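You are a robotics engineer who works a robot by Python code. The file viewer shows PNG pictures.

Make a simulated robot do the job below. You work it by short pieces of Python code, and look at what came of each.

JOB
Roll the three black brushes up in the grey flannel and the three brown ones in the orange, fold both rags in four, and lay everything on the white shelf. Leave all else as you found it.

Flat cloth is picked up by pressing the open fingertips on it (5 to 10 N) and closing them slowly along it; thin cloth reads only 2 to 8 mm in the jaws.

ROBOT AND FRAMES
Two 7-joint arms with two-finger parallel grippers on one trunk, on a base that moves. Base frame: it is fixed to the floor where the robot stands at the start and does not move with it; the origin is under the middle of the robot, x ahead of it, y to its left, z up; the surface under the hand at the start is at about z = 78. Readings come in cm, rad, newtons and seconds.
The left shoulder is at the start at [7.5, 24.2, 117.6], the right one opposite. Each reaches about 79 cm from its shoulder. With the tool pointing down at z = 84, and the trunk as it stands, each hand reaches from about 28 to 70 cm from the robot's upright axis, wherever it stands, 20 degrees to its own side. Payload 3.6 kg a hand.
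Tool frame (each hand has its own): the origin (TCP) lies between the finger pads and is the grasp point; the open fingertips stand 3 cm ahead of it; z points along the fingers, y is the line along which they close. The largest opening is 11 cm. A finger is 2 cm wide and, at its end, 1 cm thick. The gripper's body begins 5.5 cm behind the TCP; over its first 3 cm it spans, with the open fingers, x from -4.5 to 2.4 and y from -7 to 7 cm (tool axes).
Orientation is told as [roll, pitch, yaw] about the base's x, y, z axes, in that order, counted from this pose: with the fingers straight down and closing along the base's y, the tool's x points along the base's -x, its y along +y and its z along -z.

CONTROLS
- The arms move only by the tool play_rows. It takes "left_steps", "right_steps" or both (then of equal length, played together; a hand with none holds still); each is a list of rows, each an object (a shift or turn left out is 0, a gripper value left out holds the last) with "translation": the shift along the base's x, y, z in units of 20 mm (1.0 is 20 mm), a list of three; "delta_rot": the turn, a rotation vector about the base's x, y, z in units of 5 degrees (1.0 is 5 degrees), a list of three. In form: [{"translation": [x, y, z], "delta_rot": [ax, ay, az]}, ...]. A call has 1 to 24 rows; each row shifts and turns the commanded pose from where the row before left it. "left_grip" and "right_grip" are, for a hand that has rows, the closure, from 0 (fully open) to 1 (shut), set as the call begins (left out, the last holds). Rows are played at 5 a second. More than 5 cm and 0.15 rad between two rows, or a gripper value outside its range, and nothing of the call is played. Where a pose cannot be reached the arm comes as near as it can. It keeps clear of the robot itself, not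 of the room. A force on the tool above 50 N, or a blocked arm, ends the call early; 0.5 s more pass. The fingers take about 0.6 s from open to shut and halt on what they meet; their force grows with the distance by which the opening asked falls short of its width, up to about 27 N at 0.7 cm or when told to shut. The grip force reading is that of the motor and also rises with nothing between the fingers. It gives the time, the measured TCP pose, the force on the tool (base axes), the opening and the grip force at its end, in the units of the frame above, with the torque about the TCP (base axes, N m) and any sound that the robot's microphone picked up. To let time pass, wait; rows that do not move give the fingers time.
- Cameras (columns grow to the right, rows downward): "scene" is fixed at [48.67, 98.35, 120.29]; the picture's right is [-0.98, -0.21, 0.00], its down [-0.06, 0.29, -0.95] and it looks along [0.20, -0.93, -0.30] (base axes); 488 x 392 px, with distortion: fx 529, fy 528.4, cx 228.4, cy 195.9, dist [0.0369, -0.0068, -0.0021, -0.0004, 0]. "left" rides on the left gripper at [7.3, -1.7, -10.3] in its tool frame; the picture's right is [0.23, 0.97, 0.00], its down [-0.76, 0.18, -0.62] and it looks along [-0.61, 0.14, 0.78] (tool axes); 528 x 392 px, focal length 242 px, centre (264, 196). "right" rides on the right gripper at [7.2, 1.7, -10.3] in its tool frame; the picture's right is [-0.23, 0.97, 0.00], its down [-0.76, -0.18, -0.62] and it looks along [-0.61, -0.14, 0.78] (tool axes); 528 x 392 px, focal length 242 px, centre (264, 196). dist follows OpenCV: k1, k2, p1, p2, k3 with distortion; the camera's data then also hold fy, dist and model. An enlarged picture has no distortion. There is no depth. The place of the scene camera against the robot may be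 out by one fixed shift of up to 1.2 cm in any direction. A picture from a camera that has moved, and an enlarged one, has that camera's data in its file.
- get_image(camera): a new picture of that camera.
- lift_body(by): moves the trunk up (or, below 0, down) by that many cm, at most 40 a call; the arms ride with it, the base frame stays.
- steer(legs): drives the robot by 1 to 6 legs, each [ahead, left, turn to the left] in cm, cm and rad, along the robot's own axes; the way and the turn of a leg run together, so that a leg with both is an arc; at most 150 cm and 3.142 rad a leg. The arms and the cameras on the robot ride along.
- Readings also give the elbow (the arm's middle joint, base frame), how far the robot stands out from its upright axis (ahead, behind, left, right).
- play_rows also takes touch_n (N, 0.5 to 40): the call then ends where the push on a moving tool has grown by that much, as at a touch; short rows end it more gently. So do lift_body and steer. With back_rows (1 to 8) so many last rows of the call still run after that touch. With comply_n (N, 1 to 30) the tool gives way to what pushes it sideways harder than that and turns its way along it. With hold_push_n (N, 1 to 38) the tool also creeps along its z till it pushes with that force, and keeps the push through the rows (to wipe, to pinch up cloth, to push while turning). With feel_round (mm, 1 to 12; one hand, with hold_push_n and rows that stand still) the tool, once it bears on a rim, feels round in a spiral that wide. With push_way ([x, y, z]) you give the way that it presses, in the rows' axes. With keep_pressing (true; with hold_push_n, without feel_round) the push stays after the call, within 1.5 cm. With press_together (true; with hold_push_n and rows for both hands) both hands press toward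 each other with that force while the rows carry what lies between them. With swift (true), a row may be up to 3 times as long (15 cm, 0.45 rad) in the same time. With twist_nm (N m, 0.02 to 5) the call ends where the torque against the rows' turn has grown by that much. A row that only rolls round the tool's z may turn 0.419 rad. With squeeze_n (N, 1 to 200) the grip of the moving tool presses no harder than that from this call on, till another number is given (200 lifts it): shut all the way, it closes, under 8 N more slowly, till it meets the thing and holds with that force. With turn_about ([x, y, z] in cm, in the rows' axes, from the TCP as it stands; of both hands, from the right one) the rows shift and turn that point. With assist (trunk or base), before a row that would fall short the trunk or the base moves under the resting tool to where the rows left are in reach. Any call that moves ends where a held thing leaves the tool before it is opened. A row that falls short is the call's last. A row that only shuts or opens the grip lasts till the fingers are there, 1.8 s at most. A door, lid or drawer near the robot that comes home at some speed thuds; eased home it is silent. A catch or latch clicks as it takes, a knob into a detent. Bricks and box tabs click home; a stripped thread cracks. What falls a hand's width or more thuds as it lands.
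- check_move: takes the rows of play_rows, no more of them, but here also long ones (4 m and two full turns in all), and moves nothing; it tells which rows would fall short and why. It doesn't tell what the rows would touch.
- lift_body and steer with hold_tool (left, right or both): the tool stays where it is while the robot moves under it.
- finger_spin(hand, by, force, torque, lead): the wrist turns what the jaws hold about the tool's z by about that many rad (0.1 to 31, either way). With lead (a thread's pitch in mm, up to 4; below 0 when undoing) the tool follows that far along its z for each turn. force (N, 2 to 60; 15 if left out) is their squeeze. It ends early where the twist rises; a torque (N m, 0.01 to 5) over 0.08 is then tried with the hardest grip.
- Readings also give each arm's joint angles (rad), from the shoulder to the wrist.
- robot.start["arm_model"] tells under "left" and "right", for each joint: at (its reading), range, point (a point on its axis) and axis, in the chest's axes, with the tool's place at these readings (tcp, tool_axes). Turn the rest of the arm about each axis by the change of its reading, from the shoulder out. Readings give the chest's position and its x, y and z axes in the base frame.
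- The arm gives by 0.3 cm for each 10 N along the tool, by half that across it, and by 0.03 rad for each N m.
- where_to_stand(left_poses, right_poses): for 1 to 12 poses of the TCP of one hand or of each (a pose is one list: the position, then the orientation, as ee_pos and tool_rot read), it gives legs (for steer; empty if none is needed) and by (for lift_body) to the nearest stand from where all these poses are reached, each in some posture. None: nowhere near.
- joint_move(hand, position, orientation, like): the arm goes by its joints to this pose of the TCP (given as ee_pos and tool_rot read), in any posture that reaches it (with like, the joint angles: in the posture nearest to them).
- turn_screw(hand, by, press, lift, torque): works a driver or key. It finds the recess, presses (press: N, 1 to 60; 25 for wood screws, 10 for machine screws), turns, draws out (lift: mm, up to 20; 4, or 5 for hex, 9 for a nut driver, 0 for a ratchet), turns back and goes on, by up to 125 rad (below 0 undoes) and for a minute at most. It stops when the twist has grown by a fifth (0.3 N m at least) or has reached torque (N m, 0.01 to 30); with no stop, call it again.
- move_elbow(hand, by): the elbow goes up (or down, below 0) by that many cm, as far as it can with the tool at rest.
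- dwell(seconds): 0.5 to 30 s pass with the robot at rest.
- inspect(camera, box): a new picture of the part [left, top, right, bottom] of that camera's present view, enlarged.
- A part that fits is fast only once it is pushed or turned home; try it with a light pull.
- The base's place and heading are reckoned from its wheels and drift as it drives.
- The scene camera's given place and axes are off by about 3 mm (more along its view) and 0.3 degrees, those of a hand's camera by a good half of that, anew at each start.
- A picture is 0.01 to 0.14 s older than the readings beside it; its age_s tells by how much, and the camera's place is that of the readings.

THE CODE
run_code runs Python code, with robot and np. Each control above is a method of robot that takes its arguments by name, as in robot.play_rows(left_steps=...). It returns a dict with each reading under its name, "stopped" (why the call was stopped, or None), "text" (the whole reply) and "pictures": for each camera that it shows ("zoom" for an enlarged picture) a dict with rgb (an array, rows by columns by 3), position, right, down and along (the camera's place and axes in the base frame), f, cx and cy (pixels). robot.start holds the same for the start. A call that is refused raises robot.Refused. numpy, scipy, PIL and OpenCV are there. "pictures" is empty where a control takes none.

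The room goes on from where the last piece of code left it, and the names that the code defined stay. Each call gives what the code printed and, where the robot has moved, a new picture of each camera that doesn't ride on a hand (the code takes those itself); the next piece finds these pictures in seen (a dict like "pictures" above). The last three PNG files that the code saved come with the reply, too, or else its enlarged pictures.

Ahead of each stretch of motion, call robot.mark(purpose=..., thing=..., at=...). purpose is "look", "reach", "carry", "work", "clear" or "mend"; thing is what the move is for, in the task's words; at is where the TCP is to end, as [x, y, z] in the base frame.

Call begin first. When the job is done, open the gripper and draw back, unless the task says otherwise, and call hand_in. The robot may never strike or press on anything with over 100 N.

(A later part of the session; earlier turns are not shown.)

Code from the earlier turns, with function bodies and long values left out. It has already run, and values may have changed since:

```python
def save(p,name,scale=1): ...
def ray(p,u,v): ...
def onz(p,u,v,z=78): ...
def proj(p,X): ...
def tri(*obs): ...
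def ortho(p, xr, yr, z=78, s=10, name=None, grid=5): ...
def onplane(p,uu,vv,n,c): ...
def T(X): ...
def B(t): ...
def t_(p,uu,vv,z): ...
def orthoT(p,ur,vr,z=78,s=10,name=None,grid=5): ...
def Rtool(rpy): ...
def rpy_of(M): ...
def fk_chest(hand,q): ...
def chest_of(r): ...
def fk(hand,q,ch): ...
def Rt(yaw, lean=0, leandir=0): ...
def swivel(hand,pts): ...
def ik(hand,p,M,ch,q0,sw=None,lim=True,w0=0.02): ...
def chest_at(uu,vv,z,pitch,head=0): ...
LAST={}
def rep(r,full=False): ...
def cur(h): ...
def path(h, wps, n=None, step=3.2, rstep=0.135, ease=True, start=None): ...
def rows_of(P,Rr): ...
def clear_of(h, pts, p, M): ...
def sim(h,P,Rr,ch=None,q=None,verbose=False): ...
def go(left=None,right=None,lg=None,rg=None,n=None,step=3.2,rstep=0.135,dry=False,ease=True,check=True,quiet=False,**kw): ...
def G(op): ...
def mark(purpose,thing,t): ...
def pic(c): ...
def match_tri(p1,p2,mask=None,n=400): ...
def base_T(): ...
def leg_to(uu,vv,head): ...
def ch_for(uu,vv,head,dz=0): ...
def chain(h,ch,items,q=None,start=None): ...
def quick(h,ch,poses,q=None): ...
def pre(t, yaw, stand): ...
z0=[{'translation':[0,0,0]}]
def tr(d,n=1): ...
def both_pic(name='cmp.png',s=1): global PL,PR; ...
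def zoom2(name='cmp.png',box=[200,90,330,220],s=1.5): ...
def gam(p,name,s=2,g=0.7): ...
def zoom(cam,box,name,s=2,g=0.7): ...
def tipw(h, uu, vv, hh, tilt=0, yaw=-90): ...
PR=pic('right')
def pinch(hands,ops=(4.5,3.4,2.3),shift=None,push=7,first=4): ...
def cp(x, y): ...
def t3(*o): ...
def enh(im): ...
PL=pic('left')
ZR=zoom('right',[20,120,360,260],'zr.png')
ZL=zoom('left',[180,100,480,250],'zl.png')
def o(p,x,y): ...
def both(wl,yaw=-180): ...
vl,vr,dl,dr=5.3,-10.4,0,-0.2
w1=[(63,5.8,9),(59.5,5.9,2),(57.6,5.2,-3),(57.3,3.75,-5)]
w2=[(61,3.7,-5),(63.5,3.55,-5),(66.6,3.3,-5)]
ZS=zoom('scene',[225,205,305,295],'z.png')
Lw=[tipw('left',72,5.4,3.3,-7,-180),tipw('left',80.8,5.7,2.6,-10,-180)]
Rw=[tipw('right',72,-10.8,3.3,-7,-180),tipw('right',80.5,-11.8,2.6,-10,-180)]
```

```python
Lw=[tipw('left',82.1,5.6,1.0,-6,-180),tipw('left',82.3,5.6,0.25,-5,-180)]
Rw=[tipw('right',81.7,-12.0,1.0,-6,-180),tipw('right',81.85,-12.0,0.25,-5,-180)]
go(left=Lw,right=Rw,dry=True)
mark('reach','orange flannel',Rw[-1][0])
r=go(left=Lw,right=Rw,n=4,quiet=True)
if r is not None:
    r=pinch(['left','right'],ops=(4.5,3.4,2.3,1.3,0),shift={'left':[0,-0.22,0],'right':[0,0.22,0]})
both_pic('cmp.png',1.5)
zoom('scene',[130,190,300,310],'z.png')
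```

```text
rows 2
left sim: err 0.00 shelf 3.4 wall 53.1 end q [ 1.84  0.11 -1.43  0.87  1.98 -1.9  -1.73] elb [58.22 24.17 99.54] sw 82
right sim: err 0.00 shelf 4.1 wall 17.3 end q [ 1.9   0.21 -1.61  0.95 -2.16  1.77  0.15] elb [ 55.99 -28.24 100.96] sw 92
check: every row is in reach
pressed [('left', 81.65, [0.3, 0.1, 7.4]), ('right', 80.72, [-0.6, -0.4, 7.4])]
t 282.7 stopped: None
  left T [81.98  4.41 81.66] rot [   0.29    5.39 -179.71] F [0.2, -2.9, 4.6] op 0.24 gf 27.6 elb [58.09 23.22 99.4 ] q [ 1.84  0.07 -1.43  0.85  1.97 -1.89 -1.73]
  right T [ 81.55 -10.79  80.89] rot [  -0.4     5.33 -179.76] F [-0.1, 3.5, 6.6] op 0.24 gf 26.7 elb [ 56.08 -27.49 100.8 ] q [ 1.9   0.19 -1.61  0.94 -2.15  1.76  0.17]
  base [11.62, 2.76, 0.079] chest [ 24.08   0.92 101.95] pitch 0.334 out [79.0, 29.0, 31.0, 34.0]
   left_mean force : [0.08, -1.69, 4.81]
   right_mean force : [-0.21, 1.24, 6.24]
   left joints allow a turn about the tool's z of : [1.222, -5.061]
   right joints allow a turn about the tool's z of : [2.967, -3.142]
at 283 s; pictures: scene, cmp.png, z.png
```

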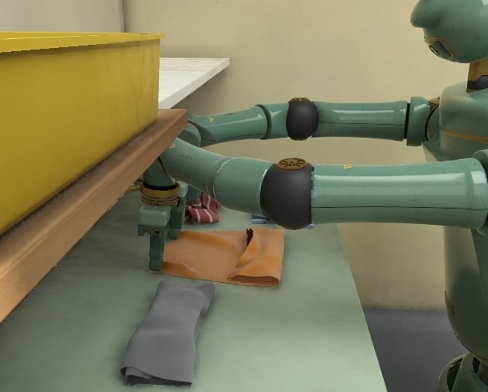

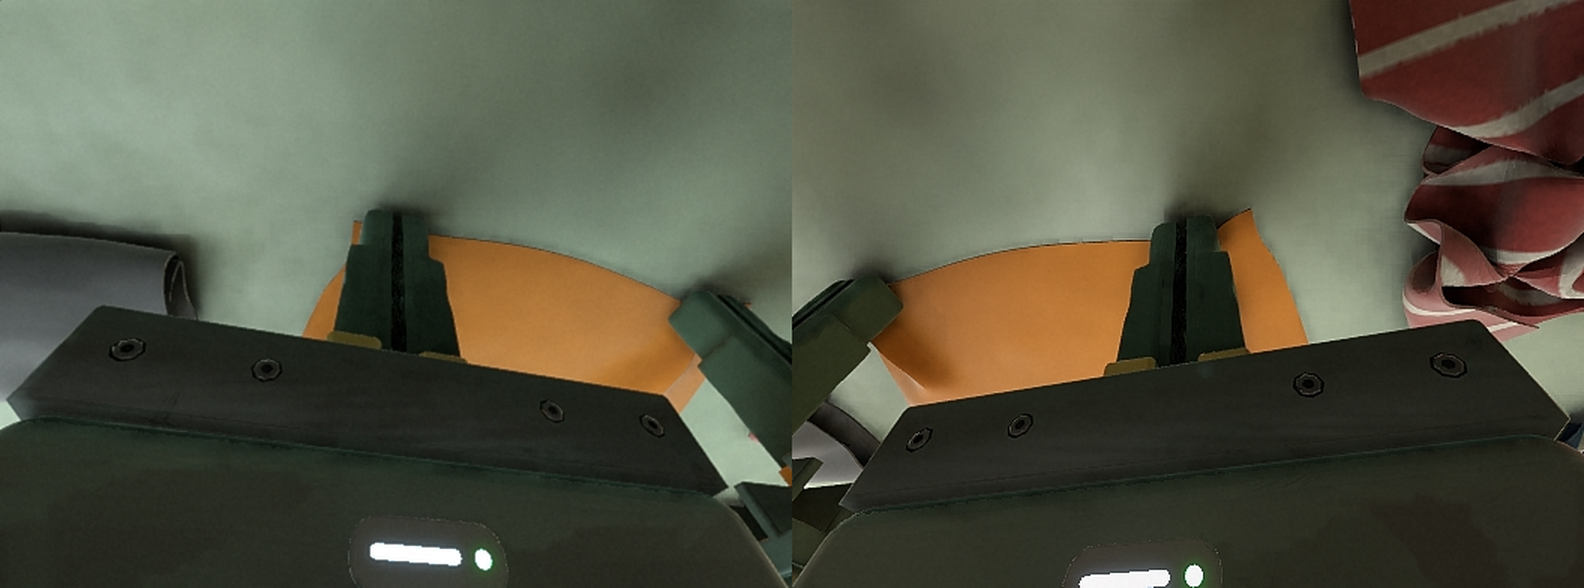

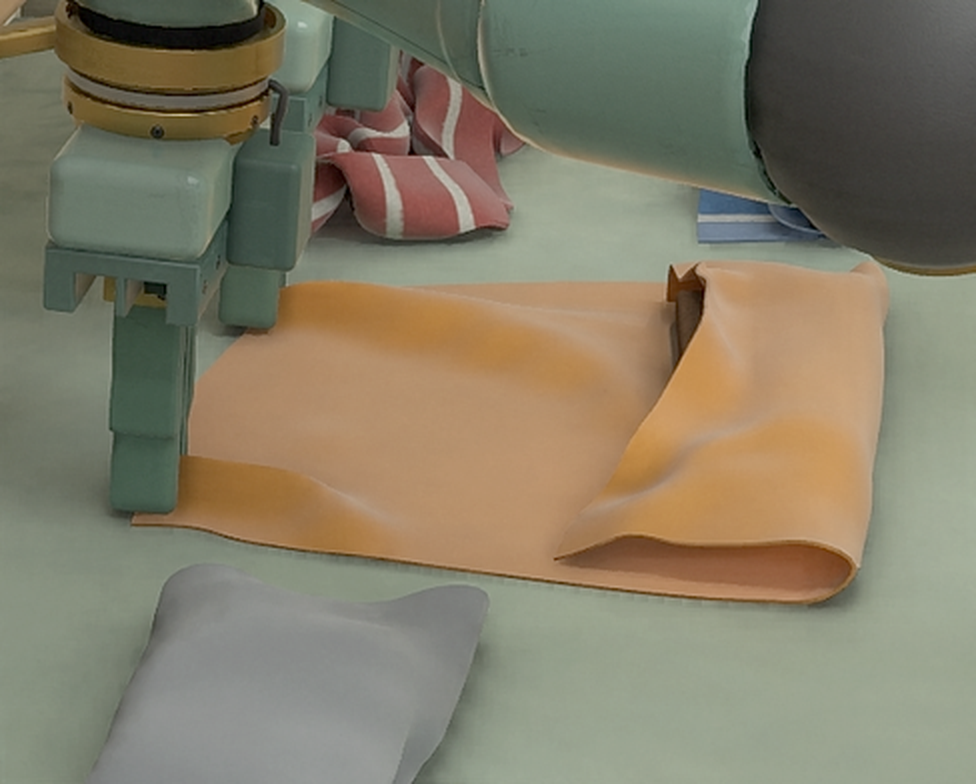

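```python
vl,vr,dl,dr=4.4,-10.8,0,-0.4
w=[(81.4,2.0,-10),(79.6,5.0,-19),(76.6,8.8,-27),(71.8,12.6,-32),(66,14.6,-32),(60,14,-27),(55.2,10.6,-18),(53.0,6.5,-13),(52.4,3.6,-10)]
go(**both(w),dry=2,step=2.6)
```

```text
rows 18
[81.98  4.41 81.66] [ 1.84  0.07 -1.43  0.84  1.96 -1.89 -1.73] elb [58.07 23.13 99.43] sw 81 e 0.00 shelf 5.7 wall 51.9
[81.37  4.4  82.73] [ 1.85  0.12 -1.44  0.97  1.95 -1.88 -1.66] elb [58.15 24.73 99.85] sw 82 e 0.00 shelf 4.8 wall 51.9
[79.98  4.4  84.74] [ 1.88  0.21 -1.45  1.2   1.89 -1.86 -1.53] elb [ 58.08  27.42 100.73] sw 84 e 0.00 shelf 3.1 wall 51.9
[78.41  4.4  86.64] [ 1.91  0.27 -1.47  1.39  1.83 -1.86 -1.41] elb [ 57.86  29.46 101.67] sw 85 e 0.00 shelf 1.9 wall 51.9
[76.78  4.4  88.49] [ 1.95  0.32 -1.48  1.53  1.81 -1.87 -1.3 ] elb [ 57.62  30.74 102.81] sw 87 e 0.00 shelf 1.9 wall 51.9
[75.04  4.4  90.2 ] [ 1.99  0.35 -1.49  1.66  1.8  -1.9  -1.2 ] elb [ 57.33  31.73 104.02] sw 89 e 0.00 shelf 3.3 wall 51.9
[73.14  4.4  91.8 ] [ 2.04  0.37 -1.5   1.75  1.83 -1.92 -1.11] elb [ 57.03  32.37 105.42] sw 91 e 0.00 shelf 3.4 wall 51.9
[71.11  4.4  93.21] [ 2.09  0.39 -1.52  1.84  1.86 -1.95 -1.02] elb [ 56.67  32.86 106.88] sw 93 e 0.00 shelf 2.2 wall 51.9
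[68.95  4.4  94.31] [ 2.15  0.39 -1.53  1.92  1.91 -1.97 -0.94] elb [ 56.27  33.15 108.37] sw 95 e 0.00 shelf 2.3 wall 51.9
[66.62  4.4  95.3 ] [ 2.2   0.4  -1.54  1.99  1.97 -1.99 -0.87] elb [ 55.8   33.3  109.98] sw 98 e 0.00 shelf 3.5 wall 51.9
[64.23  4.4  95.69] [ 2.25  0.4  -1.55  2.06  2.02 -1.99 -0.79] elb [ 55.36  33.32 111.32] sw 100 e 0.00 shelf 5.5 wall 51.9
[61.73  4.4  95.58] [ 2.29  0.4  -1.56  2.12  2.09 -1.98 -0.73] elb [ 55.    33.22 112.35] sw 102 e 0.00 shelf 7.5 wall 51.9
[59.28  4.4  95.32] [ 2.32  0.39 -1.56  2.17  2.15 -1.97 -0.68] elb [ 54.7   33.02 113.24] sw 104 e 0.00 shelf 9.5 wall 51.9
[57.06  4.4  94.59] [ 2.33  0.38 -1.56  2.21  2.21 -1.95 -0.64] elb [ 54.64  32.81 113.52] sw 105 e 0.00 shelf 11.1 wall 51.9
[55.05  4.4  92.91] [ 2.31  0.37 -1.57  2.24  2.24 -1.91 -0.62] elb [ 54.97  32.54 112.89] sw 105 e 0.00 shelf 12.0 wall 51.9
[53.6   4.4  91.01] [ 2.27  0.36 -1.58  2.27  2.23 -1.88 -0.6 ] elb [ 55.47  32.29 111.78] sw 104 e 0.00 shelf 11.5 wall 51.9
[52.54  4.4  88.72] [ 2.21  0.36 -1.6   2.29  2.2  -1.86 -0.58] elb [ 56.08  32.03 110.16] sw 102 e 0.00 shelf 11.0 wall 51.9
[52.    4.4  86.34] [ 2.15  0.35 -1.63  2.3   2.15 -1.84 -0.58] elb [ 56.63  31.93 108.17] sw 101 e 0.00 shelf 10.7 wall 51.9
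[51.88  4.4  85.1 ] [ 2.11  0.35 -1.65  2.29  2.12 -1.83 -0.59] elb [ 56.86  31.95 107.05] sw 100 e 0.00 shelf 10.7 wall 51.9
left sim: err 0.00 shelf 1.9 wall 51.9 end q [ 2.11  0.35 -1.65  2.29  2.12 -1.83 -0.59] elb [ 56.86  31.95 107.05] sw 100
[ 81.55 -10.79  80.89] [ 1.9   0.19 -1.61  0.93 -2.15  1.76  0.17] elb [ 56.02 -27.42 100.85] sw 92 e 0.00 shelf 5.9 wall 21.1
[ 80.98 -10.8   81.98] [ 1.92  0.24 -1.6   1.05 -2.19  1.74  0.25] elb [ 55.78 -28.97 101.37] sw 91 e 0.00 shelf 5.1 wall 19.5
[ 79.61 -10.8   84.01] [ 1.94  0.33 -1.58  1.27 -2.26  1.72  0.4 ] elb [ 55.13 -31.73 102.19] sw 91 e 0.00 shelf 3.8 wall 16.8
[ 78.04 -10.8   85.91] [ 1.96  0.4  -1.57  1.47 -2.34  1.71  0.53] elb [ 54.38 -33.97 102.91] sw 91 e 0.00 shelf 2.7 wall 14.5
[ 76.41 -10.8   87.77] [ 1.99  0.45 -1.56  1.61 -2.39  1.73  0.61] elb [ 53.74 -35.45 103.79] sw 91 e 0.00 shelf 2.7 wall 13.1
[ 74.66 -10.8   89.48] [ 2.03  0.49 -1.56  1.74 -2.44  1.75  0.69] elb [ 53.11 -36.67 104.65] sw 92 e 0.00 shelf 4.0 wall 11.8
[ 72.77 -10.8   91.08] [ 2.06  0.52 -1.55  1.84 -2.46  1.79  0.73] elb [ 52.56 -37.51 105.63] sw 92 e 0.00 shelf 4.2 wall 11.0
[ 70.73 -10.8   92.5 ] [ 2.1   0.55 -1.54  1.94 -2.48  1.83  0.78] elb [ 52.   -38.25 106.56] sw 93 e 0.00 shelf 3.0 wall 10.2
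[ 68.57 -10.8   93.6 ] [ 2.13  0.57 -1.53  2.03 -2.49  1.87  0.82] elb [ 51.51 -38.79 107.42] sw 94 e 0.00 shelf 3.1 wall 9.7
[ 66.24 -10.8   94.59] [ 2.16  0.59 -1.52  2.1  -2.47  1.92  0.85] elb [ 51.06 -39.19 108.28] sw 94 e 0.00 shelf 4.2 wall 9.3
[ 63.85 -10.8   94.99] [ 2.18  0.6  -1.5   2.18 -2.46  1.96  0.89] elb [ 50.72 -39.48 108.84] sw 95 e 0.00 shelf 6.1 wall 9.0
[ 61.35 -10.8   94.89] [ 2.19  0.6  -1.48  2.24 -2.42  2.    0.93] elb [ 50.56 -39.62 109.09] sw 95 e 0.00 shelf 8.1 wall 8.9
[ 58.89 -10.8   94.62] [ 2.19  0.6  -1.46  2.3  -2.38  2.04  0.96] elb [ 50.51 -39.65 109.19] sw 95 e 0.00 shelf 10.1 wall 8.9
[ 56.67 -10.8   93.9 ] [ 2.17  0.6  -1.43  2.34 -2.33  2.07  0.99] elb [ 50.66 -39.59 108.83] sw 94 e 0.00 shelf 11.7 wall 8.9
[ 54.66 -10.8   92.22] [ 2.13  0.6  -1.43  2.38 -2.3   2.08  1.03] elb [ 51.02 -39.5  107.71] sw 93 e 0.00 shelf 13.5 wall 9.0
[ 53.2  -10.8   90.32] [ 2.08  0.59 -1.43  2.41 -2.29  2.07  1.07] elb [ 51.36 -39.43 106.34] sw 92 e 0.00 shelf 15.1 wall 9.1
[ 52.14 -10.8   88.02] [ 2.02  0.59 -1.46  2.43 -2.31  2.05  1.1 ] elb [ 51.64 -39.4  104.69] sw 91 e 0.00 shelf 16.3 wall 9.1
[ 51.6  -10.8   85.65] [ 1.96  0.59 -1.49  2.44 -2.33  2.03  1.12] elb [ 51.77 -39.45 102.96] sw 90 e 0.00 shelf 16.8 wall 9.1
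[ 51.48 -10.8   84.4 ] [ 1.93  0.6  -1.52  2.43 -2.35  2.01  1.12] elb [ 51.78 -39.5  102.07] sw 89 e 0.00 shelf 17.1 wall 9.0
right sim: err 0.00 shelf 2.7 wall 8.9 end q [ 1.93  0.6  -1.52  2.43 -2.35  2.01  1.12] elb [ 51.78 -39.5  102.07] sw 89
check: every row is in reach
at 283 s; pictures: scene
```

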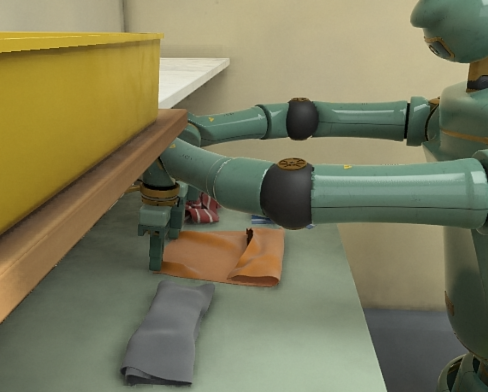

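```python
w=[(81.3,1.7,-11),(79.4,4.3,-21),(76.2,8.0,-29),(71.2,11.9,-34),(65.5,14.2,-33),(60,14,-27),(55.2,10.6,-18),(53.0,6.5,-13),(52.4,3.6,-10)]
go(**both(w),dry=True,step=2.6)
mark('work','orange flannel',both(w)['right'][-1][0])
r=go(**both(w),step=2.6)
both_pic('cmp.png',1.5)
zoom('scene',[220,190,350,310],'z.png')
```

```text
rows 17
left sim: err 0.00 shelf 3.1 wall 51.9 end q [ 2.1   0.36 -1.64  2.29  2.12 -1.84 -0.58] elb [ 56.89  31.96 106.91] sw 99
right sim: err 0.00 shelf 3.8 wall 8.8 end q [ 1.93  0.6  -1.51  2.43 -2.35  2.02  1.12] elb [ 51.79 -39.49 101.95] sw 89
check: every row is in reach
t 286.6 stopped: None
  left T [51.93  4.31 84.83] rot [  -0.11    9.8  -180.05] F [0.3, -3.8, -0.2] op 0.24 gf 26.7 elb [ 56.98  31.78 107.1 ] q [ 2.11  0.35 -1.66  2.29  2.12 -1.82 -0.59]
  right T [ 51.51 -10.91  84.16] rot [   0.     10.03 -180.11] F [-0.6, 3.6, 0.5] op 0.24 gf 27.1 elb [ 51.75 -39.58 102.3 ] q [ 1.94  0.6  -1.53  2.44 -2.34  1.99  1.14]
  base [11.62, 2.76, 0.079] chest [ 24.14   0.89 101.95] pitch 0.335 out [50.0, 29.0, 39.0, 45.0]
   left joints allow a turn about the tool's z of : [2.967, -4.189]
   right joints allow a turn about the tool's z of : [2.269, -4.538]
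at 287 s; pictures: scene, cmp.png, z.png
```

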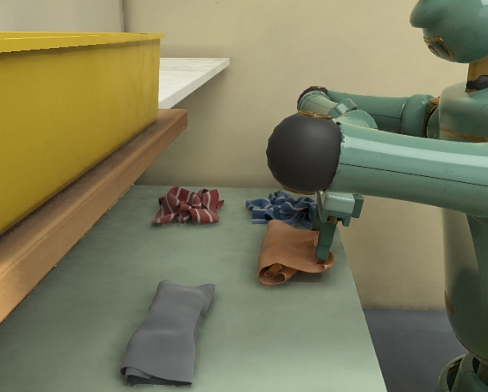

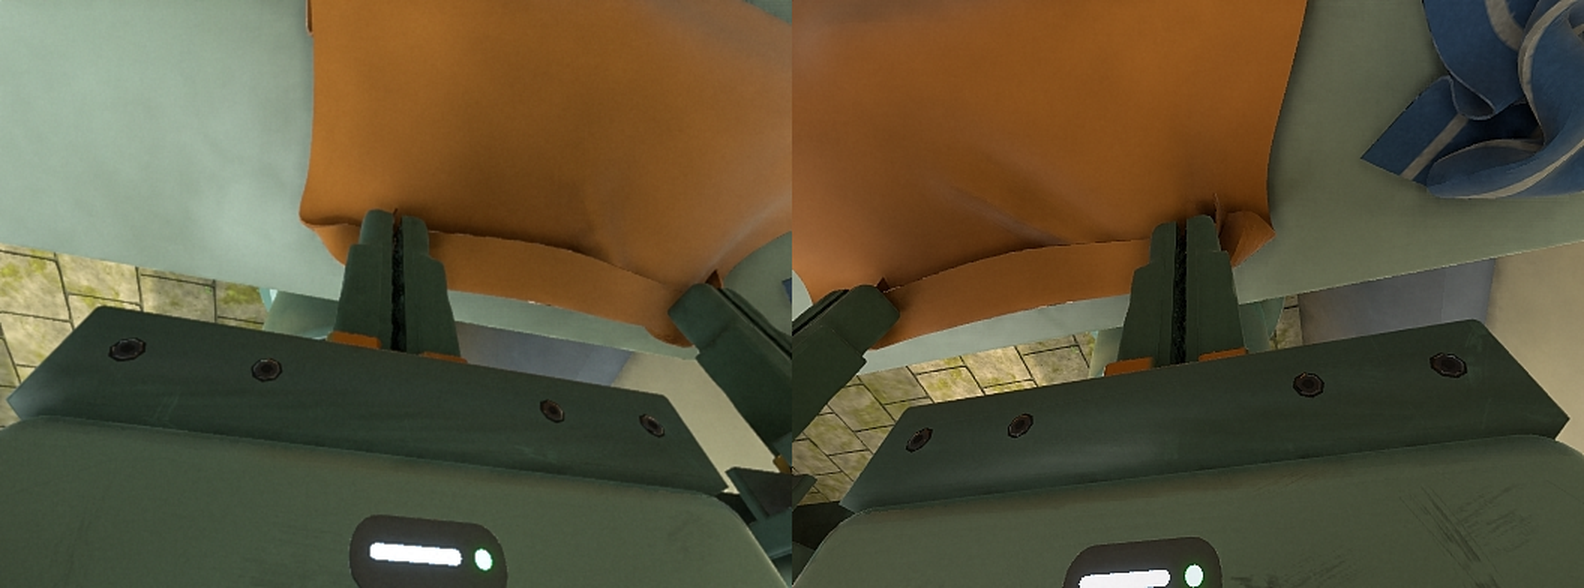

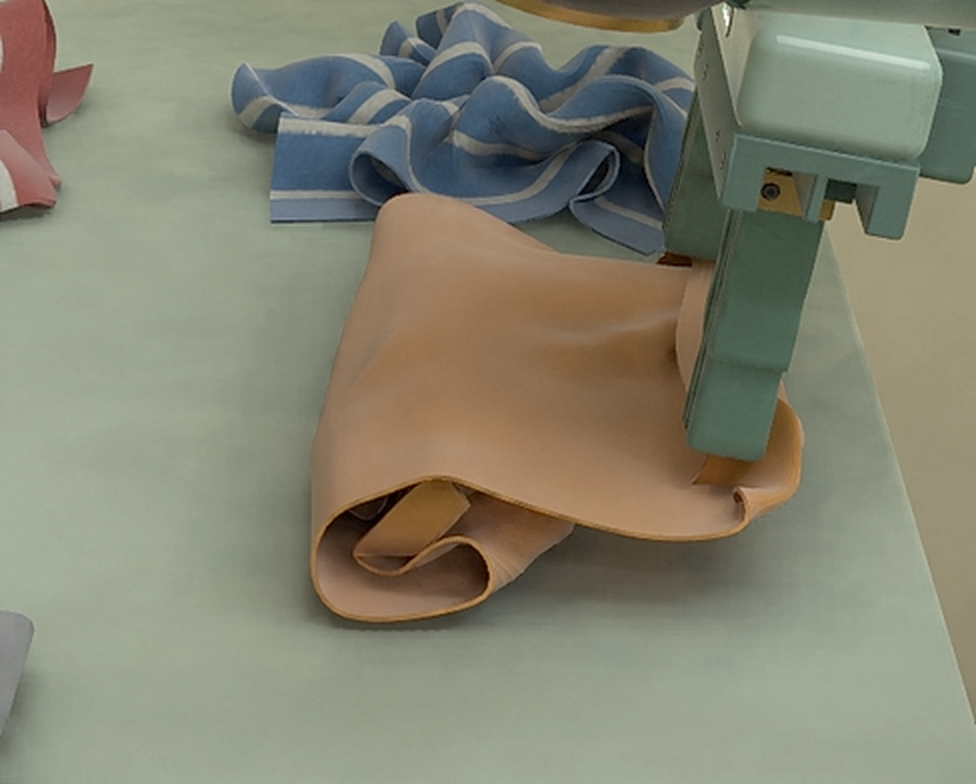

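```python
w=[(52.0,3.7,-8),(50.0,4.6,0),(50.5,7.5,3)]
go(**both(w),dry=True)
mark('clear','orange flannel',both(w)['right'][-1][0])
r=go(**both(w),n=6,lg=G(1.8),rg=G(1.8))
both_pic('cmp.png',1.5)
ZS=zoom('scene',[220,190,350,310],'z.png')
```

```text
rows 4
left sim: err 0.00 shelf 10.6 wall 51.8 end q [ 2.16  0.39 -1.56  2.18  2.44 -1.83 -0.74] elb [ 56.32  32.96 108.62] sw 98
right sim: err 0.00 shelf 16.6 wall 8.9 end q [ 1.97  0.59 -1.4   2.31 -2.04  2.07  0.99] elb [ 51.78 -39.48 103.47] sw 87
check: every row is in reach
t 288.8 stopped: None
  left T [50.7   4.6  88.99] rot [  -0.11   -3.09 -180.16] F [-0.6, 0.1, -0.3] op 1.84 gf 0.0 elb [ 56.23  33.19 108.77] q [ 2.16  0.39 -1.57  2.19  2.44 -1.82 -0.75]
  right T [ 50.22 -10.89  88.28] rot [   0.29   -3.04 -180.16] F [-0.4, -0.1, -0.1] op 1.84 gf 0.0 elb [ 51.78 -39.47 103.51] q [ 1.98  0.59 -1.4   2.31 -2.04  2.07  1.  ]
  base [11.62, 2.76, 0.079] chest [ 24.15   0.9  101.94] pitch 0.335 out [50.0, 29.0, 39.0, 46.0]
   left joints allow a turn about the tool's z of : [2.967, -4.538]
   right joints allow a turn about the tool's z of : [2.443, -4.014]
at 289 s; pictures: scene, cmp.png, z.png
```

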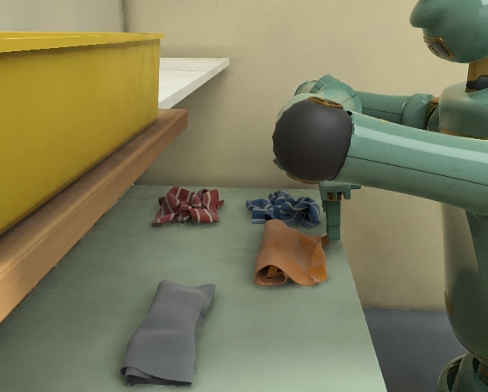

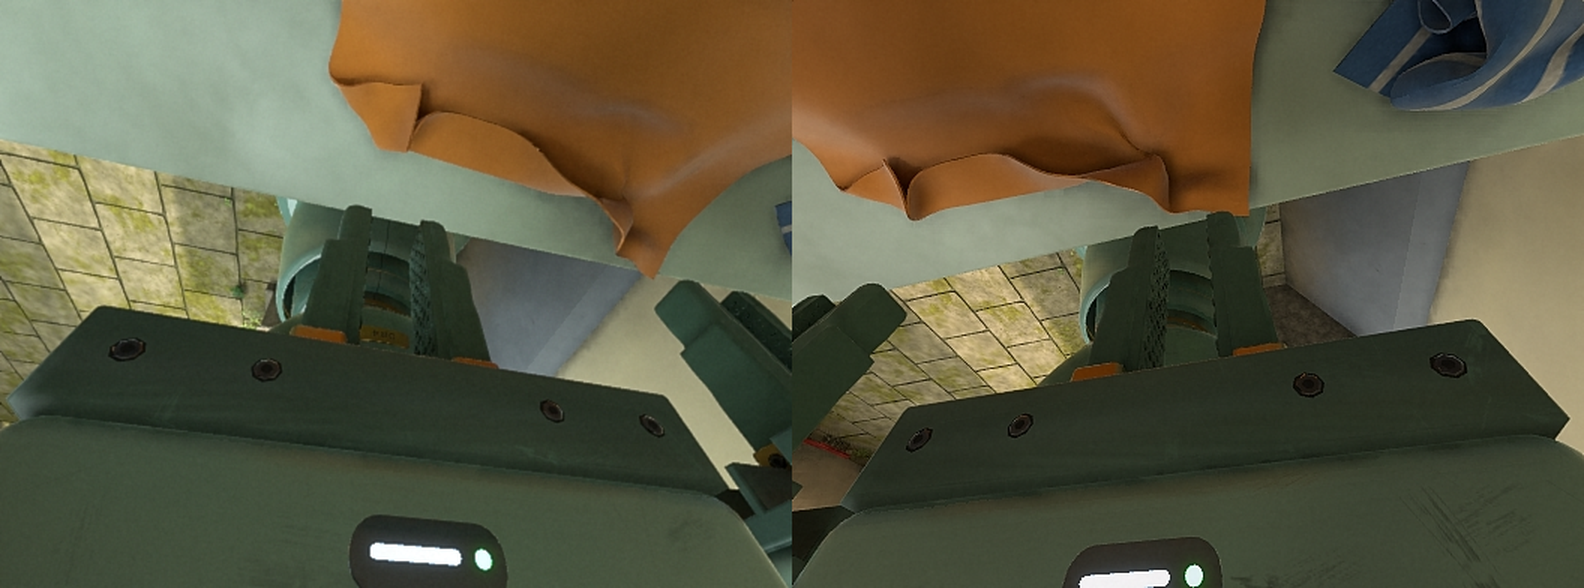

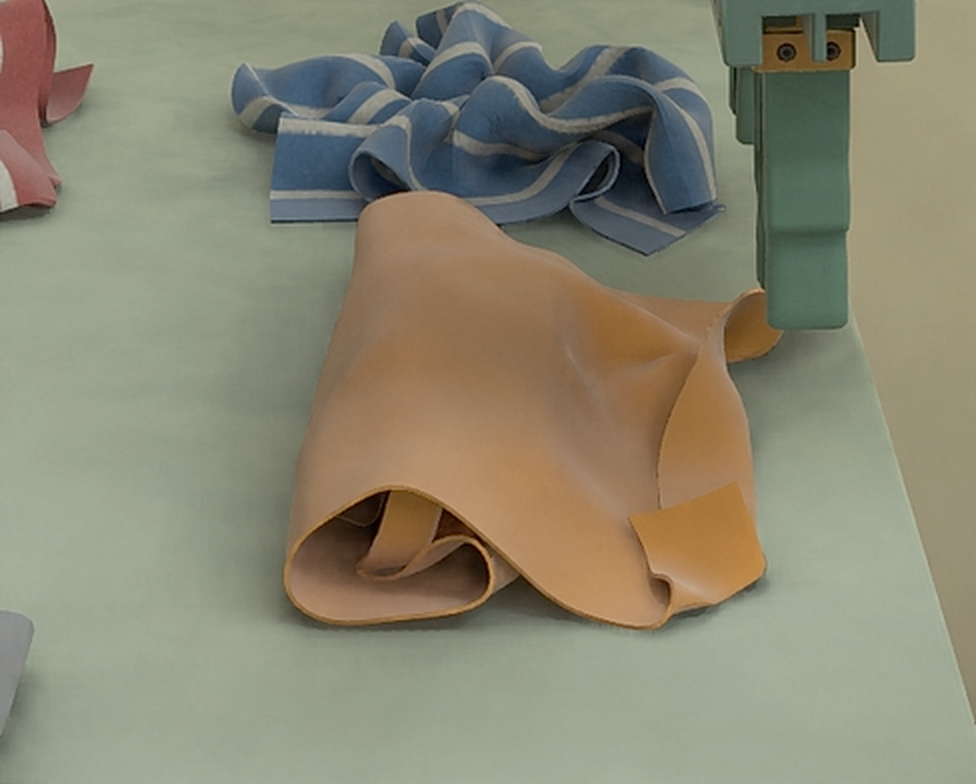

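```python
Lw=[([55,1,90],Rt(-140)),([60.3,-2.8,89],Rt(-90))]
Rw=[([56,-19,90],Rt(-140)),([62,-26,90],Rt(-90))]
go(left=Lw,right=Rw,dry=True)
go(left=Lw+[([60.3,-2.8,82],None),([60.3,-2.8,89],None),([59,25,89],None),([55,25,82],None)],dry=True)
for ln in (0,8,15):
    print(ln,quick('left',chest_of(LAST['r']),[([53,-10,86],Rt(-90)),([53,-21,81.5],Rt(-90,ln,-90))]))
```

```text
rows 13
left sim: err 0.00 shelf 8.6 wall 47.2 end q [ 2.4   0.12 -1.89  1.7   2.48 -1.52  0.35] elb [ 55.08  24.78 115.05] sw 120
right sim: err 0.00 shelf 6.7 wall 0.5 end q [ 2.25  0.96 -1.73  1.98 -1.99  1.95 -1.24] elb [ 43.28 -48.03 107.53] sw 95
check: every row is in reach
rows 29
left sim: err 0.00 shelf 8.3 wall 47.2 end q [ 2.38  1.09 -2.11  2.37  2.11 -1.59  0.16] elb [ 43.57  50.78 107.53] sw 104
check: every row is in reach
0 ['e0.0 q2 -0.13 q4 1.71 m0.27(j2) elb [ 54.  17. 115.]', 'e0.8 q2 -0.40 q4 1.26 m0.00(j2) elb [ 54.   9. 100.]']
8 ['e0.0 q2 -0.13 q4 1.71 m0.27(j2) elb [ 54.  17. 115.]', 'e0.0 q2 -0.40 q4 1.35 m0.00(j2) elb [ 53.   9. 109.]']
15 ['e0.0 q2 -0.13 q4 1.71 m0.27(j2) elb [ 54.  17. 115.]', 'e0.0 q2 -0.33 q4 1.46 m0.07(j2) elb [ 54.  11. 109.]']
at 289 s; pictures: scene
```

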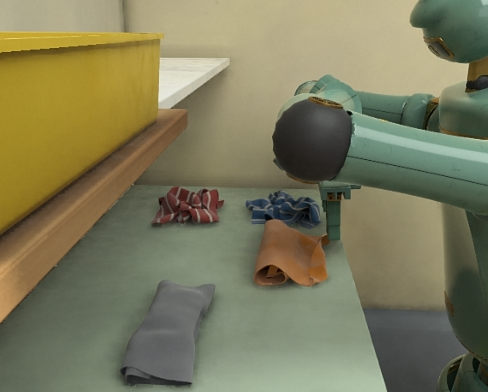

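```python
Lw=[([55,1,89.5],Rt(-140)),([60.5,-2.8,87.5],Rt(-90))]
Rw=[([56,-18,89.5],Rt(-140)),([62.5,-22.5,89],Rt(-90))]
go(left=Lw,right=Rw,dry=True)
mark('reach','orange flannel roll',Lw[-1][0])
r=go(left=Lw,right=Rw,lg=G(9.6),rg=G(5.4))
both_pic('cmp.png',1.5)
orthoT(PL,(48,70),(-12,14),81.0,30,'o1.png',1)
orthoT(PR,(46,72),(-40,-12),78.0,32,'o2.png',1)
```

```text
rows 13
left sim: err 0.00 shelf 8.9 wall 47.2 end q [ 2.36  0.12 -1.9   1.71  2.43 -1.5   0.36] elb [ 55.57  24.71 114.02] sw 119
right sim: err 0.00 shelf 6.5 wall 2.2 end q [ 2.21  0.87 -1.72  1.97 -1.98  1.91 -1.14] elb [ 45.7  -46.07 107.44] sw 96
check: every row is in reach
t 291.8 stopped: None
  left T [60.54 -2.85 87.43] rot [  0.06   0.29 -89.98] F [0.0, -0.1, 0.0] op 9.59 gf 0.0 elb [ 55.77  24.78 113.6 ] q [ 2.35  0.12 -1.88  1.71  2.43 -1.53  0.38]
  right T [ 62.5  -22.53  88.99] rot [ -0.29   0.   -89.75] F [-0.3, -0.4, 0.1] op 5.44 gf 0.0 elb [ 45.77 -46.02 107.4 ] q [ 2.21  0.87 -1.72  1.97 -1.98  1.92 -1.14]
  base [11.62, 2.76, 0.079] chest [ 24.2    0.86 101.85] pitch 0.337 out [57.0, 29.0, 31.0, 53.0]
   left joints allow a turn about the tool's z of : [4.189, -3.142]
   right joints allow a turn about the tool's z of : [4.712, -1.92]
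at 292 s; pictures: scene, cmp.png, o1.png, o2.png
```

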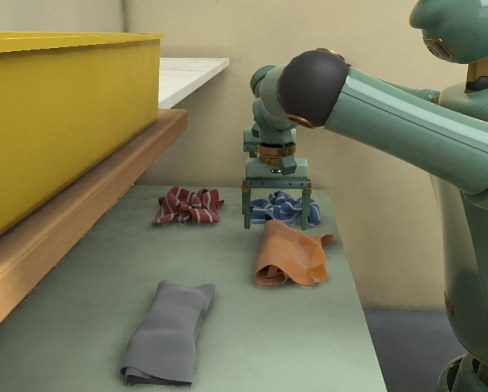

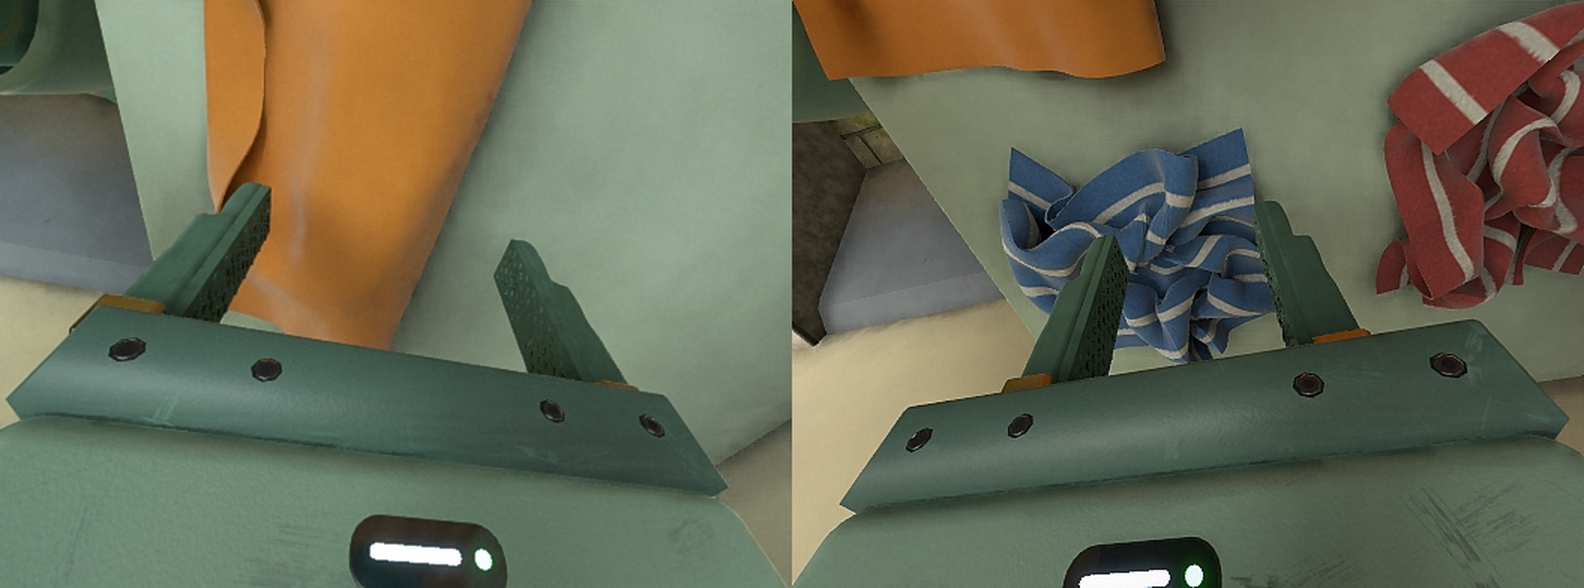

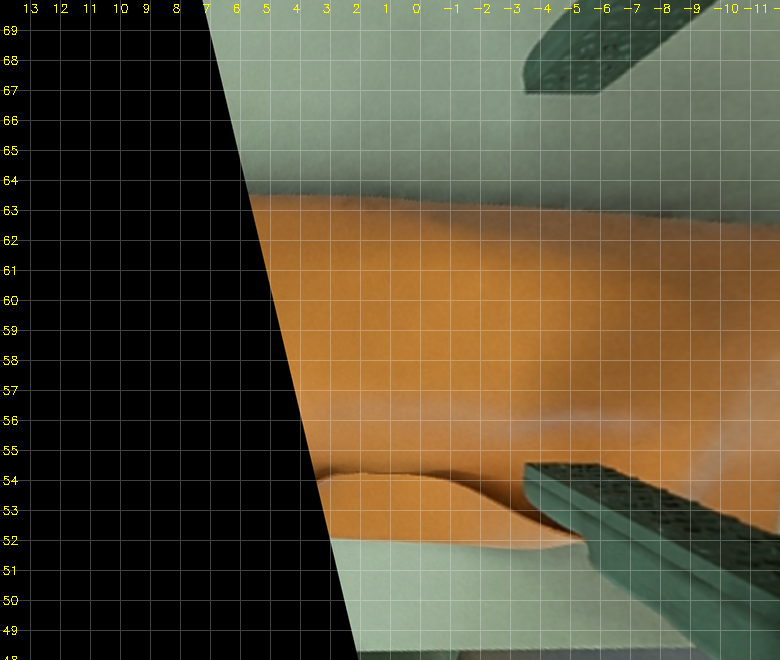

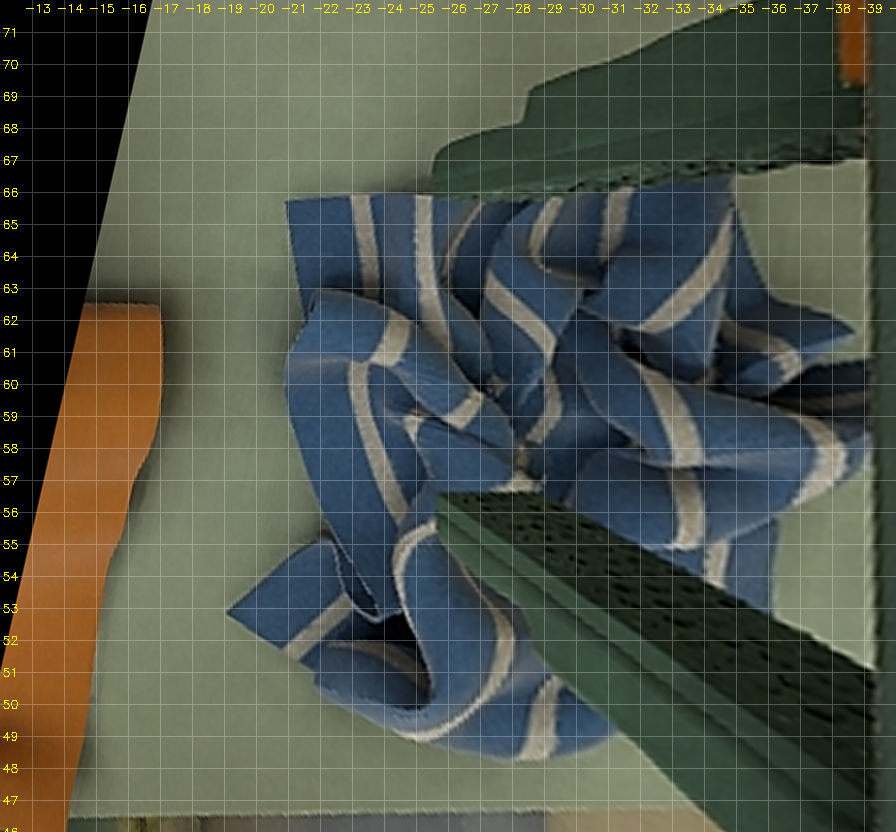

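```python
PRblue1=PR
mark('reach','orange flannel roll',[59.7,-3,82])
r=go(left=[([59.8,-2.95,85.5],Rt(-92.5)),([59.7,-3,82.0],Rt(-93))],n=5,touch_n=5)
zoom('scene',[220,190,350,310],'z0.png')
if not r['stopped']:
    r=robot.play_rows(left_steps=z0*3,left_grip=1.0,squeeze_n=13);LAST['r']=r;rep(r)
zoom('scene',[220,190,350,310],'z.png')
p=pic('left');gam(p,'l.png')
```

```text
t 294.4 stopped: None
  left T [59.68 -3.02 81.95] rot [  0.    -0.11 -92.96] F [0.0, 0.0, -0.1] op 9.59 gf 0.1 elb [ 57.01  24.33 110.19] q [ 2.24  0.11 -1.92  1.75  2.26 -1.44  0.37]
  right T [ 62.56 -22.53  89.03] rot [ -0.29   0.   -89.98] F [-0.4, -0.7, 0.1] op 5.44 gf 0.1 elb [ 45.77 -46.02 107.4 ] q [ 2.21  0.87 -1.72  1.97 -1.98  1.92 -1.14]
  base [11.62, 2.76, 0.079] chest [ 24.2    0.87 101.85] pitch 0.337 out [57.0, 29.0, 31.0, 53.0]
   left joints allow a turn about the tool's z of : [4.189, -3.316]
t 296.7 stopped: None
  left T [59.69 -2.91 82.  ] rot [ -0.34  -0.11 -92.96] F [-0.3, -0.4, 0.6] op 6.15 gf 14.1 elb [ 57.02  24.44 110.09] q [ 2.23  0.11 -1.92  1.75  2.27 -1.45  0.36]
  right T [ 62.54 -22.54  89.04] rot [ -0.29   0.   -89.98] F [-0.4, -0.5, 0.2] op 5.44 gf 0.0 elb [ 45.77 -46.02 107.4 ] q [ 2.21  0.87 -1.72  1.97 -1.98  1.92 -1.14]
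  base [11.62, 2.76, 0.079] chest [ 24.19   0.88 101.85] pitch 0.336 out [57.0, 29.0, 31.0, 53.0]
   left_mean force : [-0.17, -0.15, 0.24]
   right_mean force : [-0.39, -0.43, 0.24]
   left joints allow a turn about the tool's z of : [4.189, -3.316]
at 297 s; pictures: scene, z0.png, z.png, l.png
```

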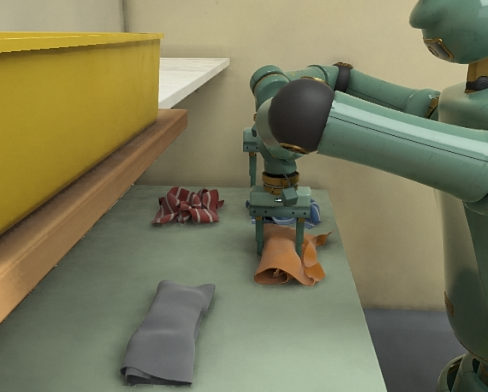

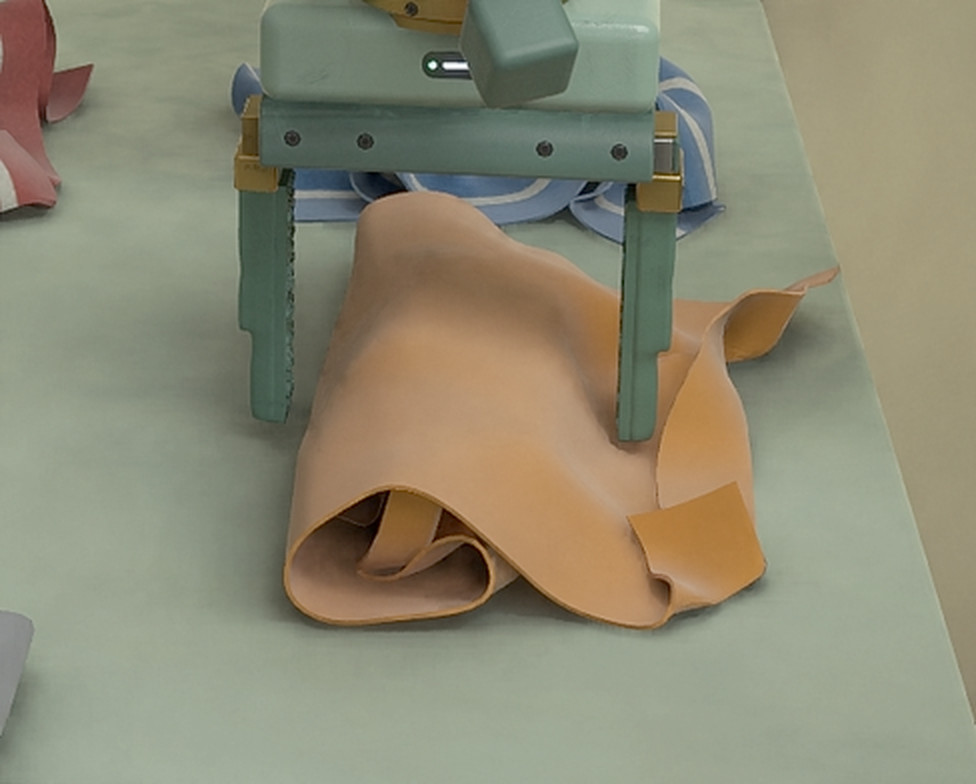

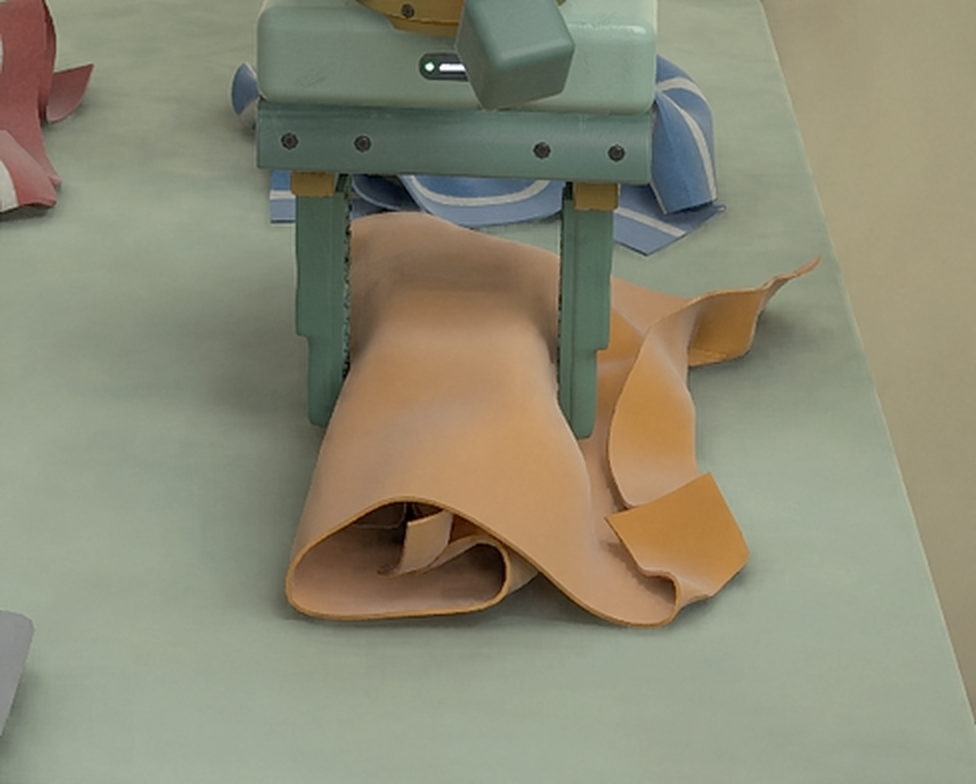

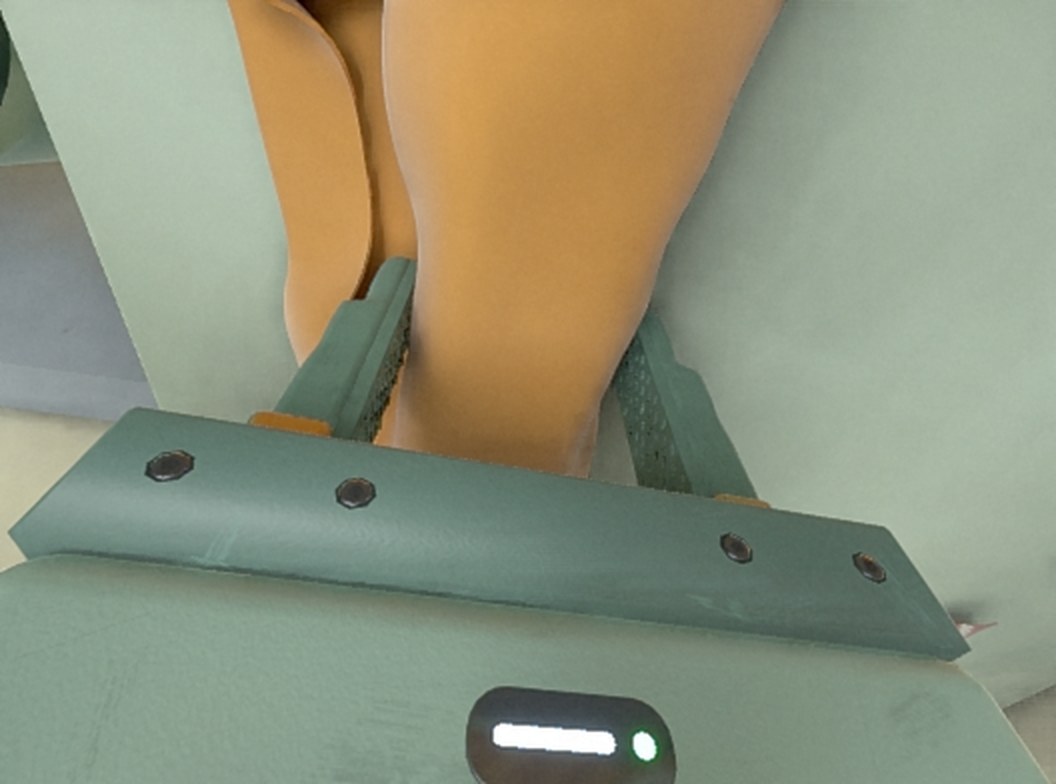

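```python
Lw=[([59.9,-2.7,86.5],None),([60.6,2,90.5],Rt(-93)),([62,15,91],None),([62.5,25,89.5],None)]
go(left=Lw,dry=True)
mark('carry','orange flannel roll',[56,25,82])
r=go(left=Lw,step=2.8)
zoom('scene',[170,190,350,370],'z.png')
both_pic('cmp.png',1.5)
```

```text
rows 12
left sim: err 0.00 shelf 6.3 wall 47.1 end q [ 2.43  0.97 -1.96  2.05  2.41 -1.8  -0.02] elb [ 45.65  48.49 110.08] sw 102
check: every row is in reach
t 303.1 stopped: None
  left T [62.48 24.94 89.53] rot [  0.29  -0.11 -93.02] F [-0.1, 0.2, -0.8] op 6.15 gf 14.5 elb [ 45.56  48.53 110.4 ] q [ 2.45  0.97 -1.98  2.05  2.4  -1.78 -0.02]
  right T [ 62.56 -22.53  89.03] rot [ -0.29   0.   -89.98] F [-0.5, -0.2, 0.0] op 5.44 gf 0.0 elb [ 45.77 -46.02 107.4 ] q [ 2.21  0.87 -1.72  1.97 -1.98  1.92 -1.14]
  base [11.62, 2.76, 0.079] chest [ 24.18   0.9  101.89] pitch 0.336 out [57.0, 29.0, 56.0, 53.0]
   left joints allow a turn about the tool's z of : [3.665, -3.316]
at 304 s; pictures: scene, z.png, cmp.png
```

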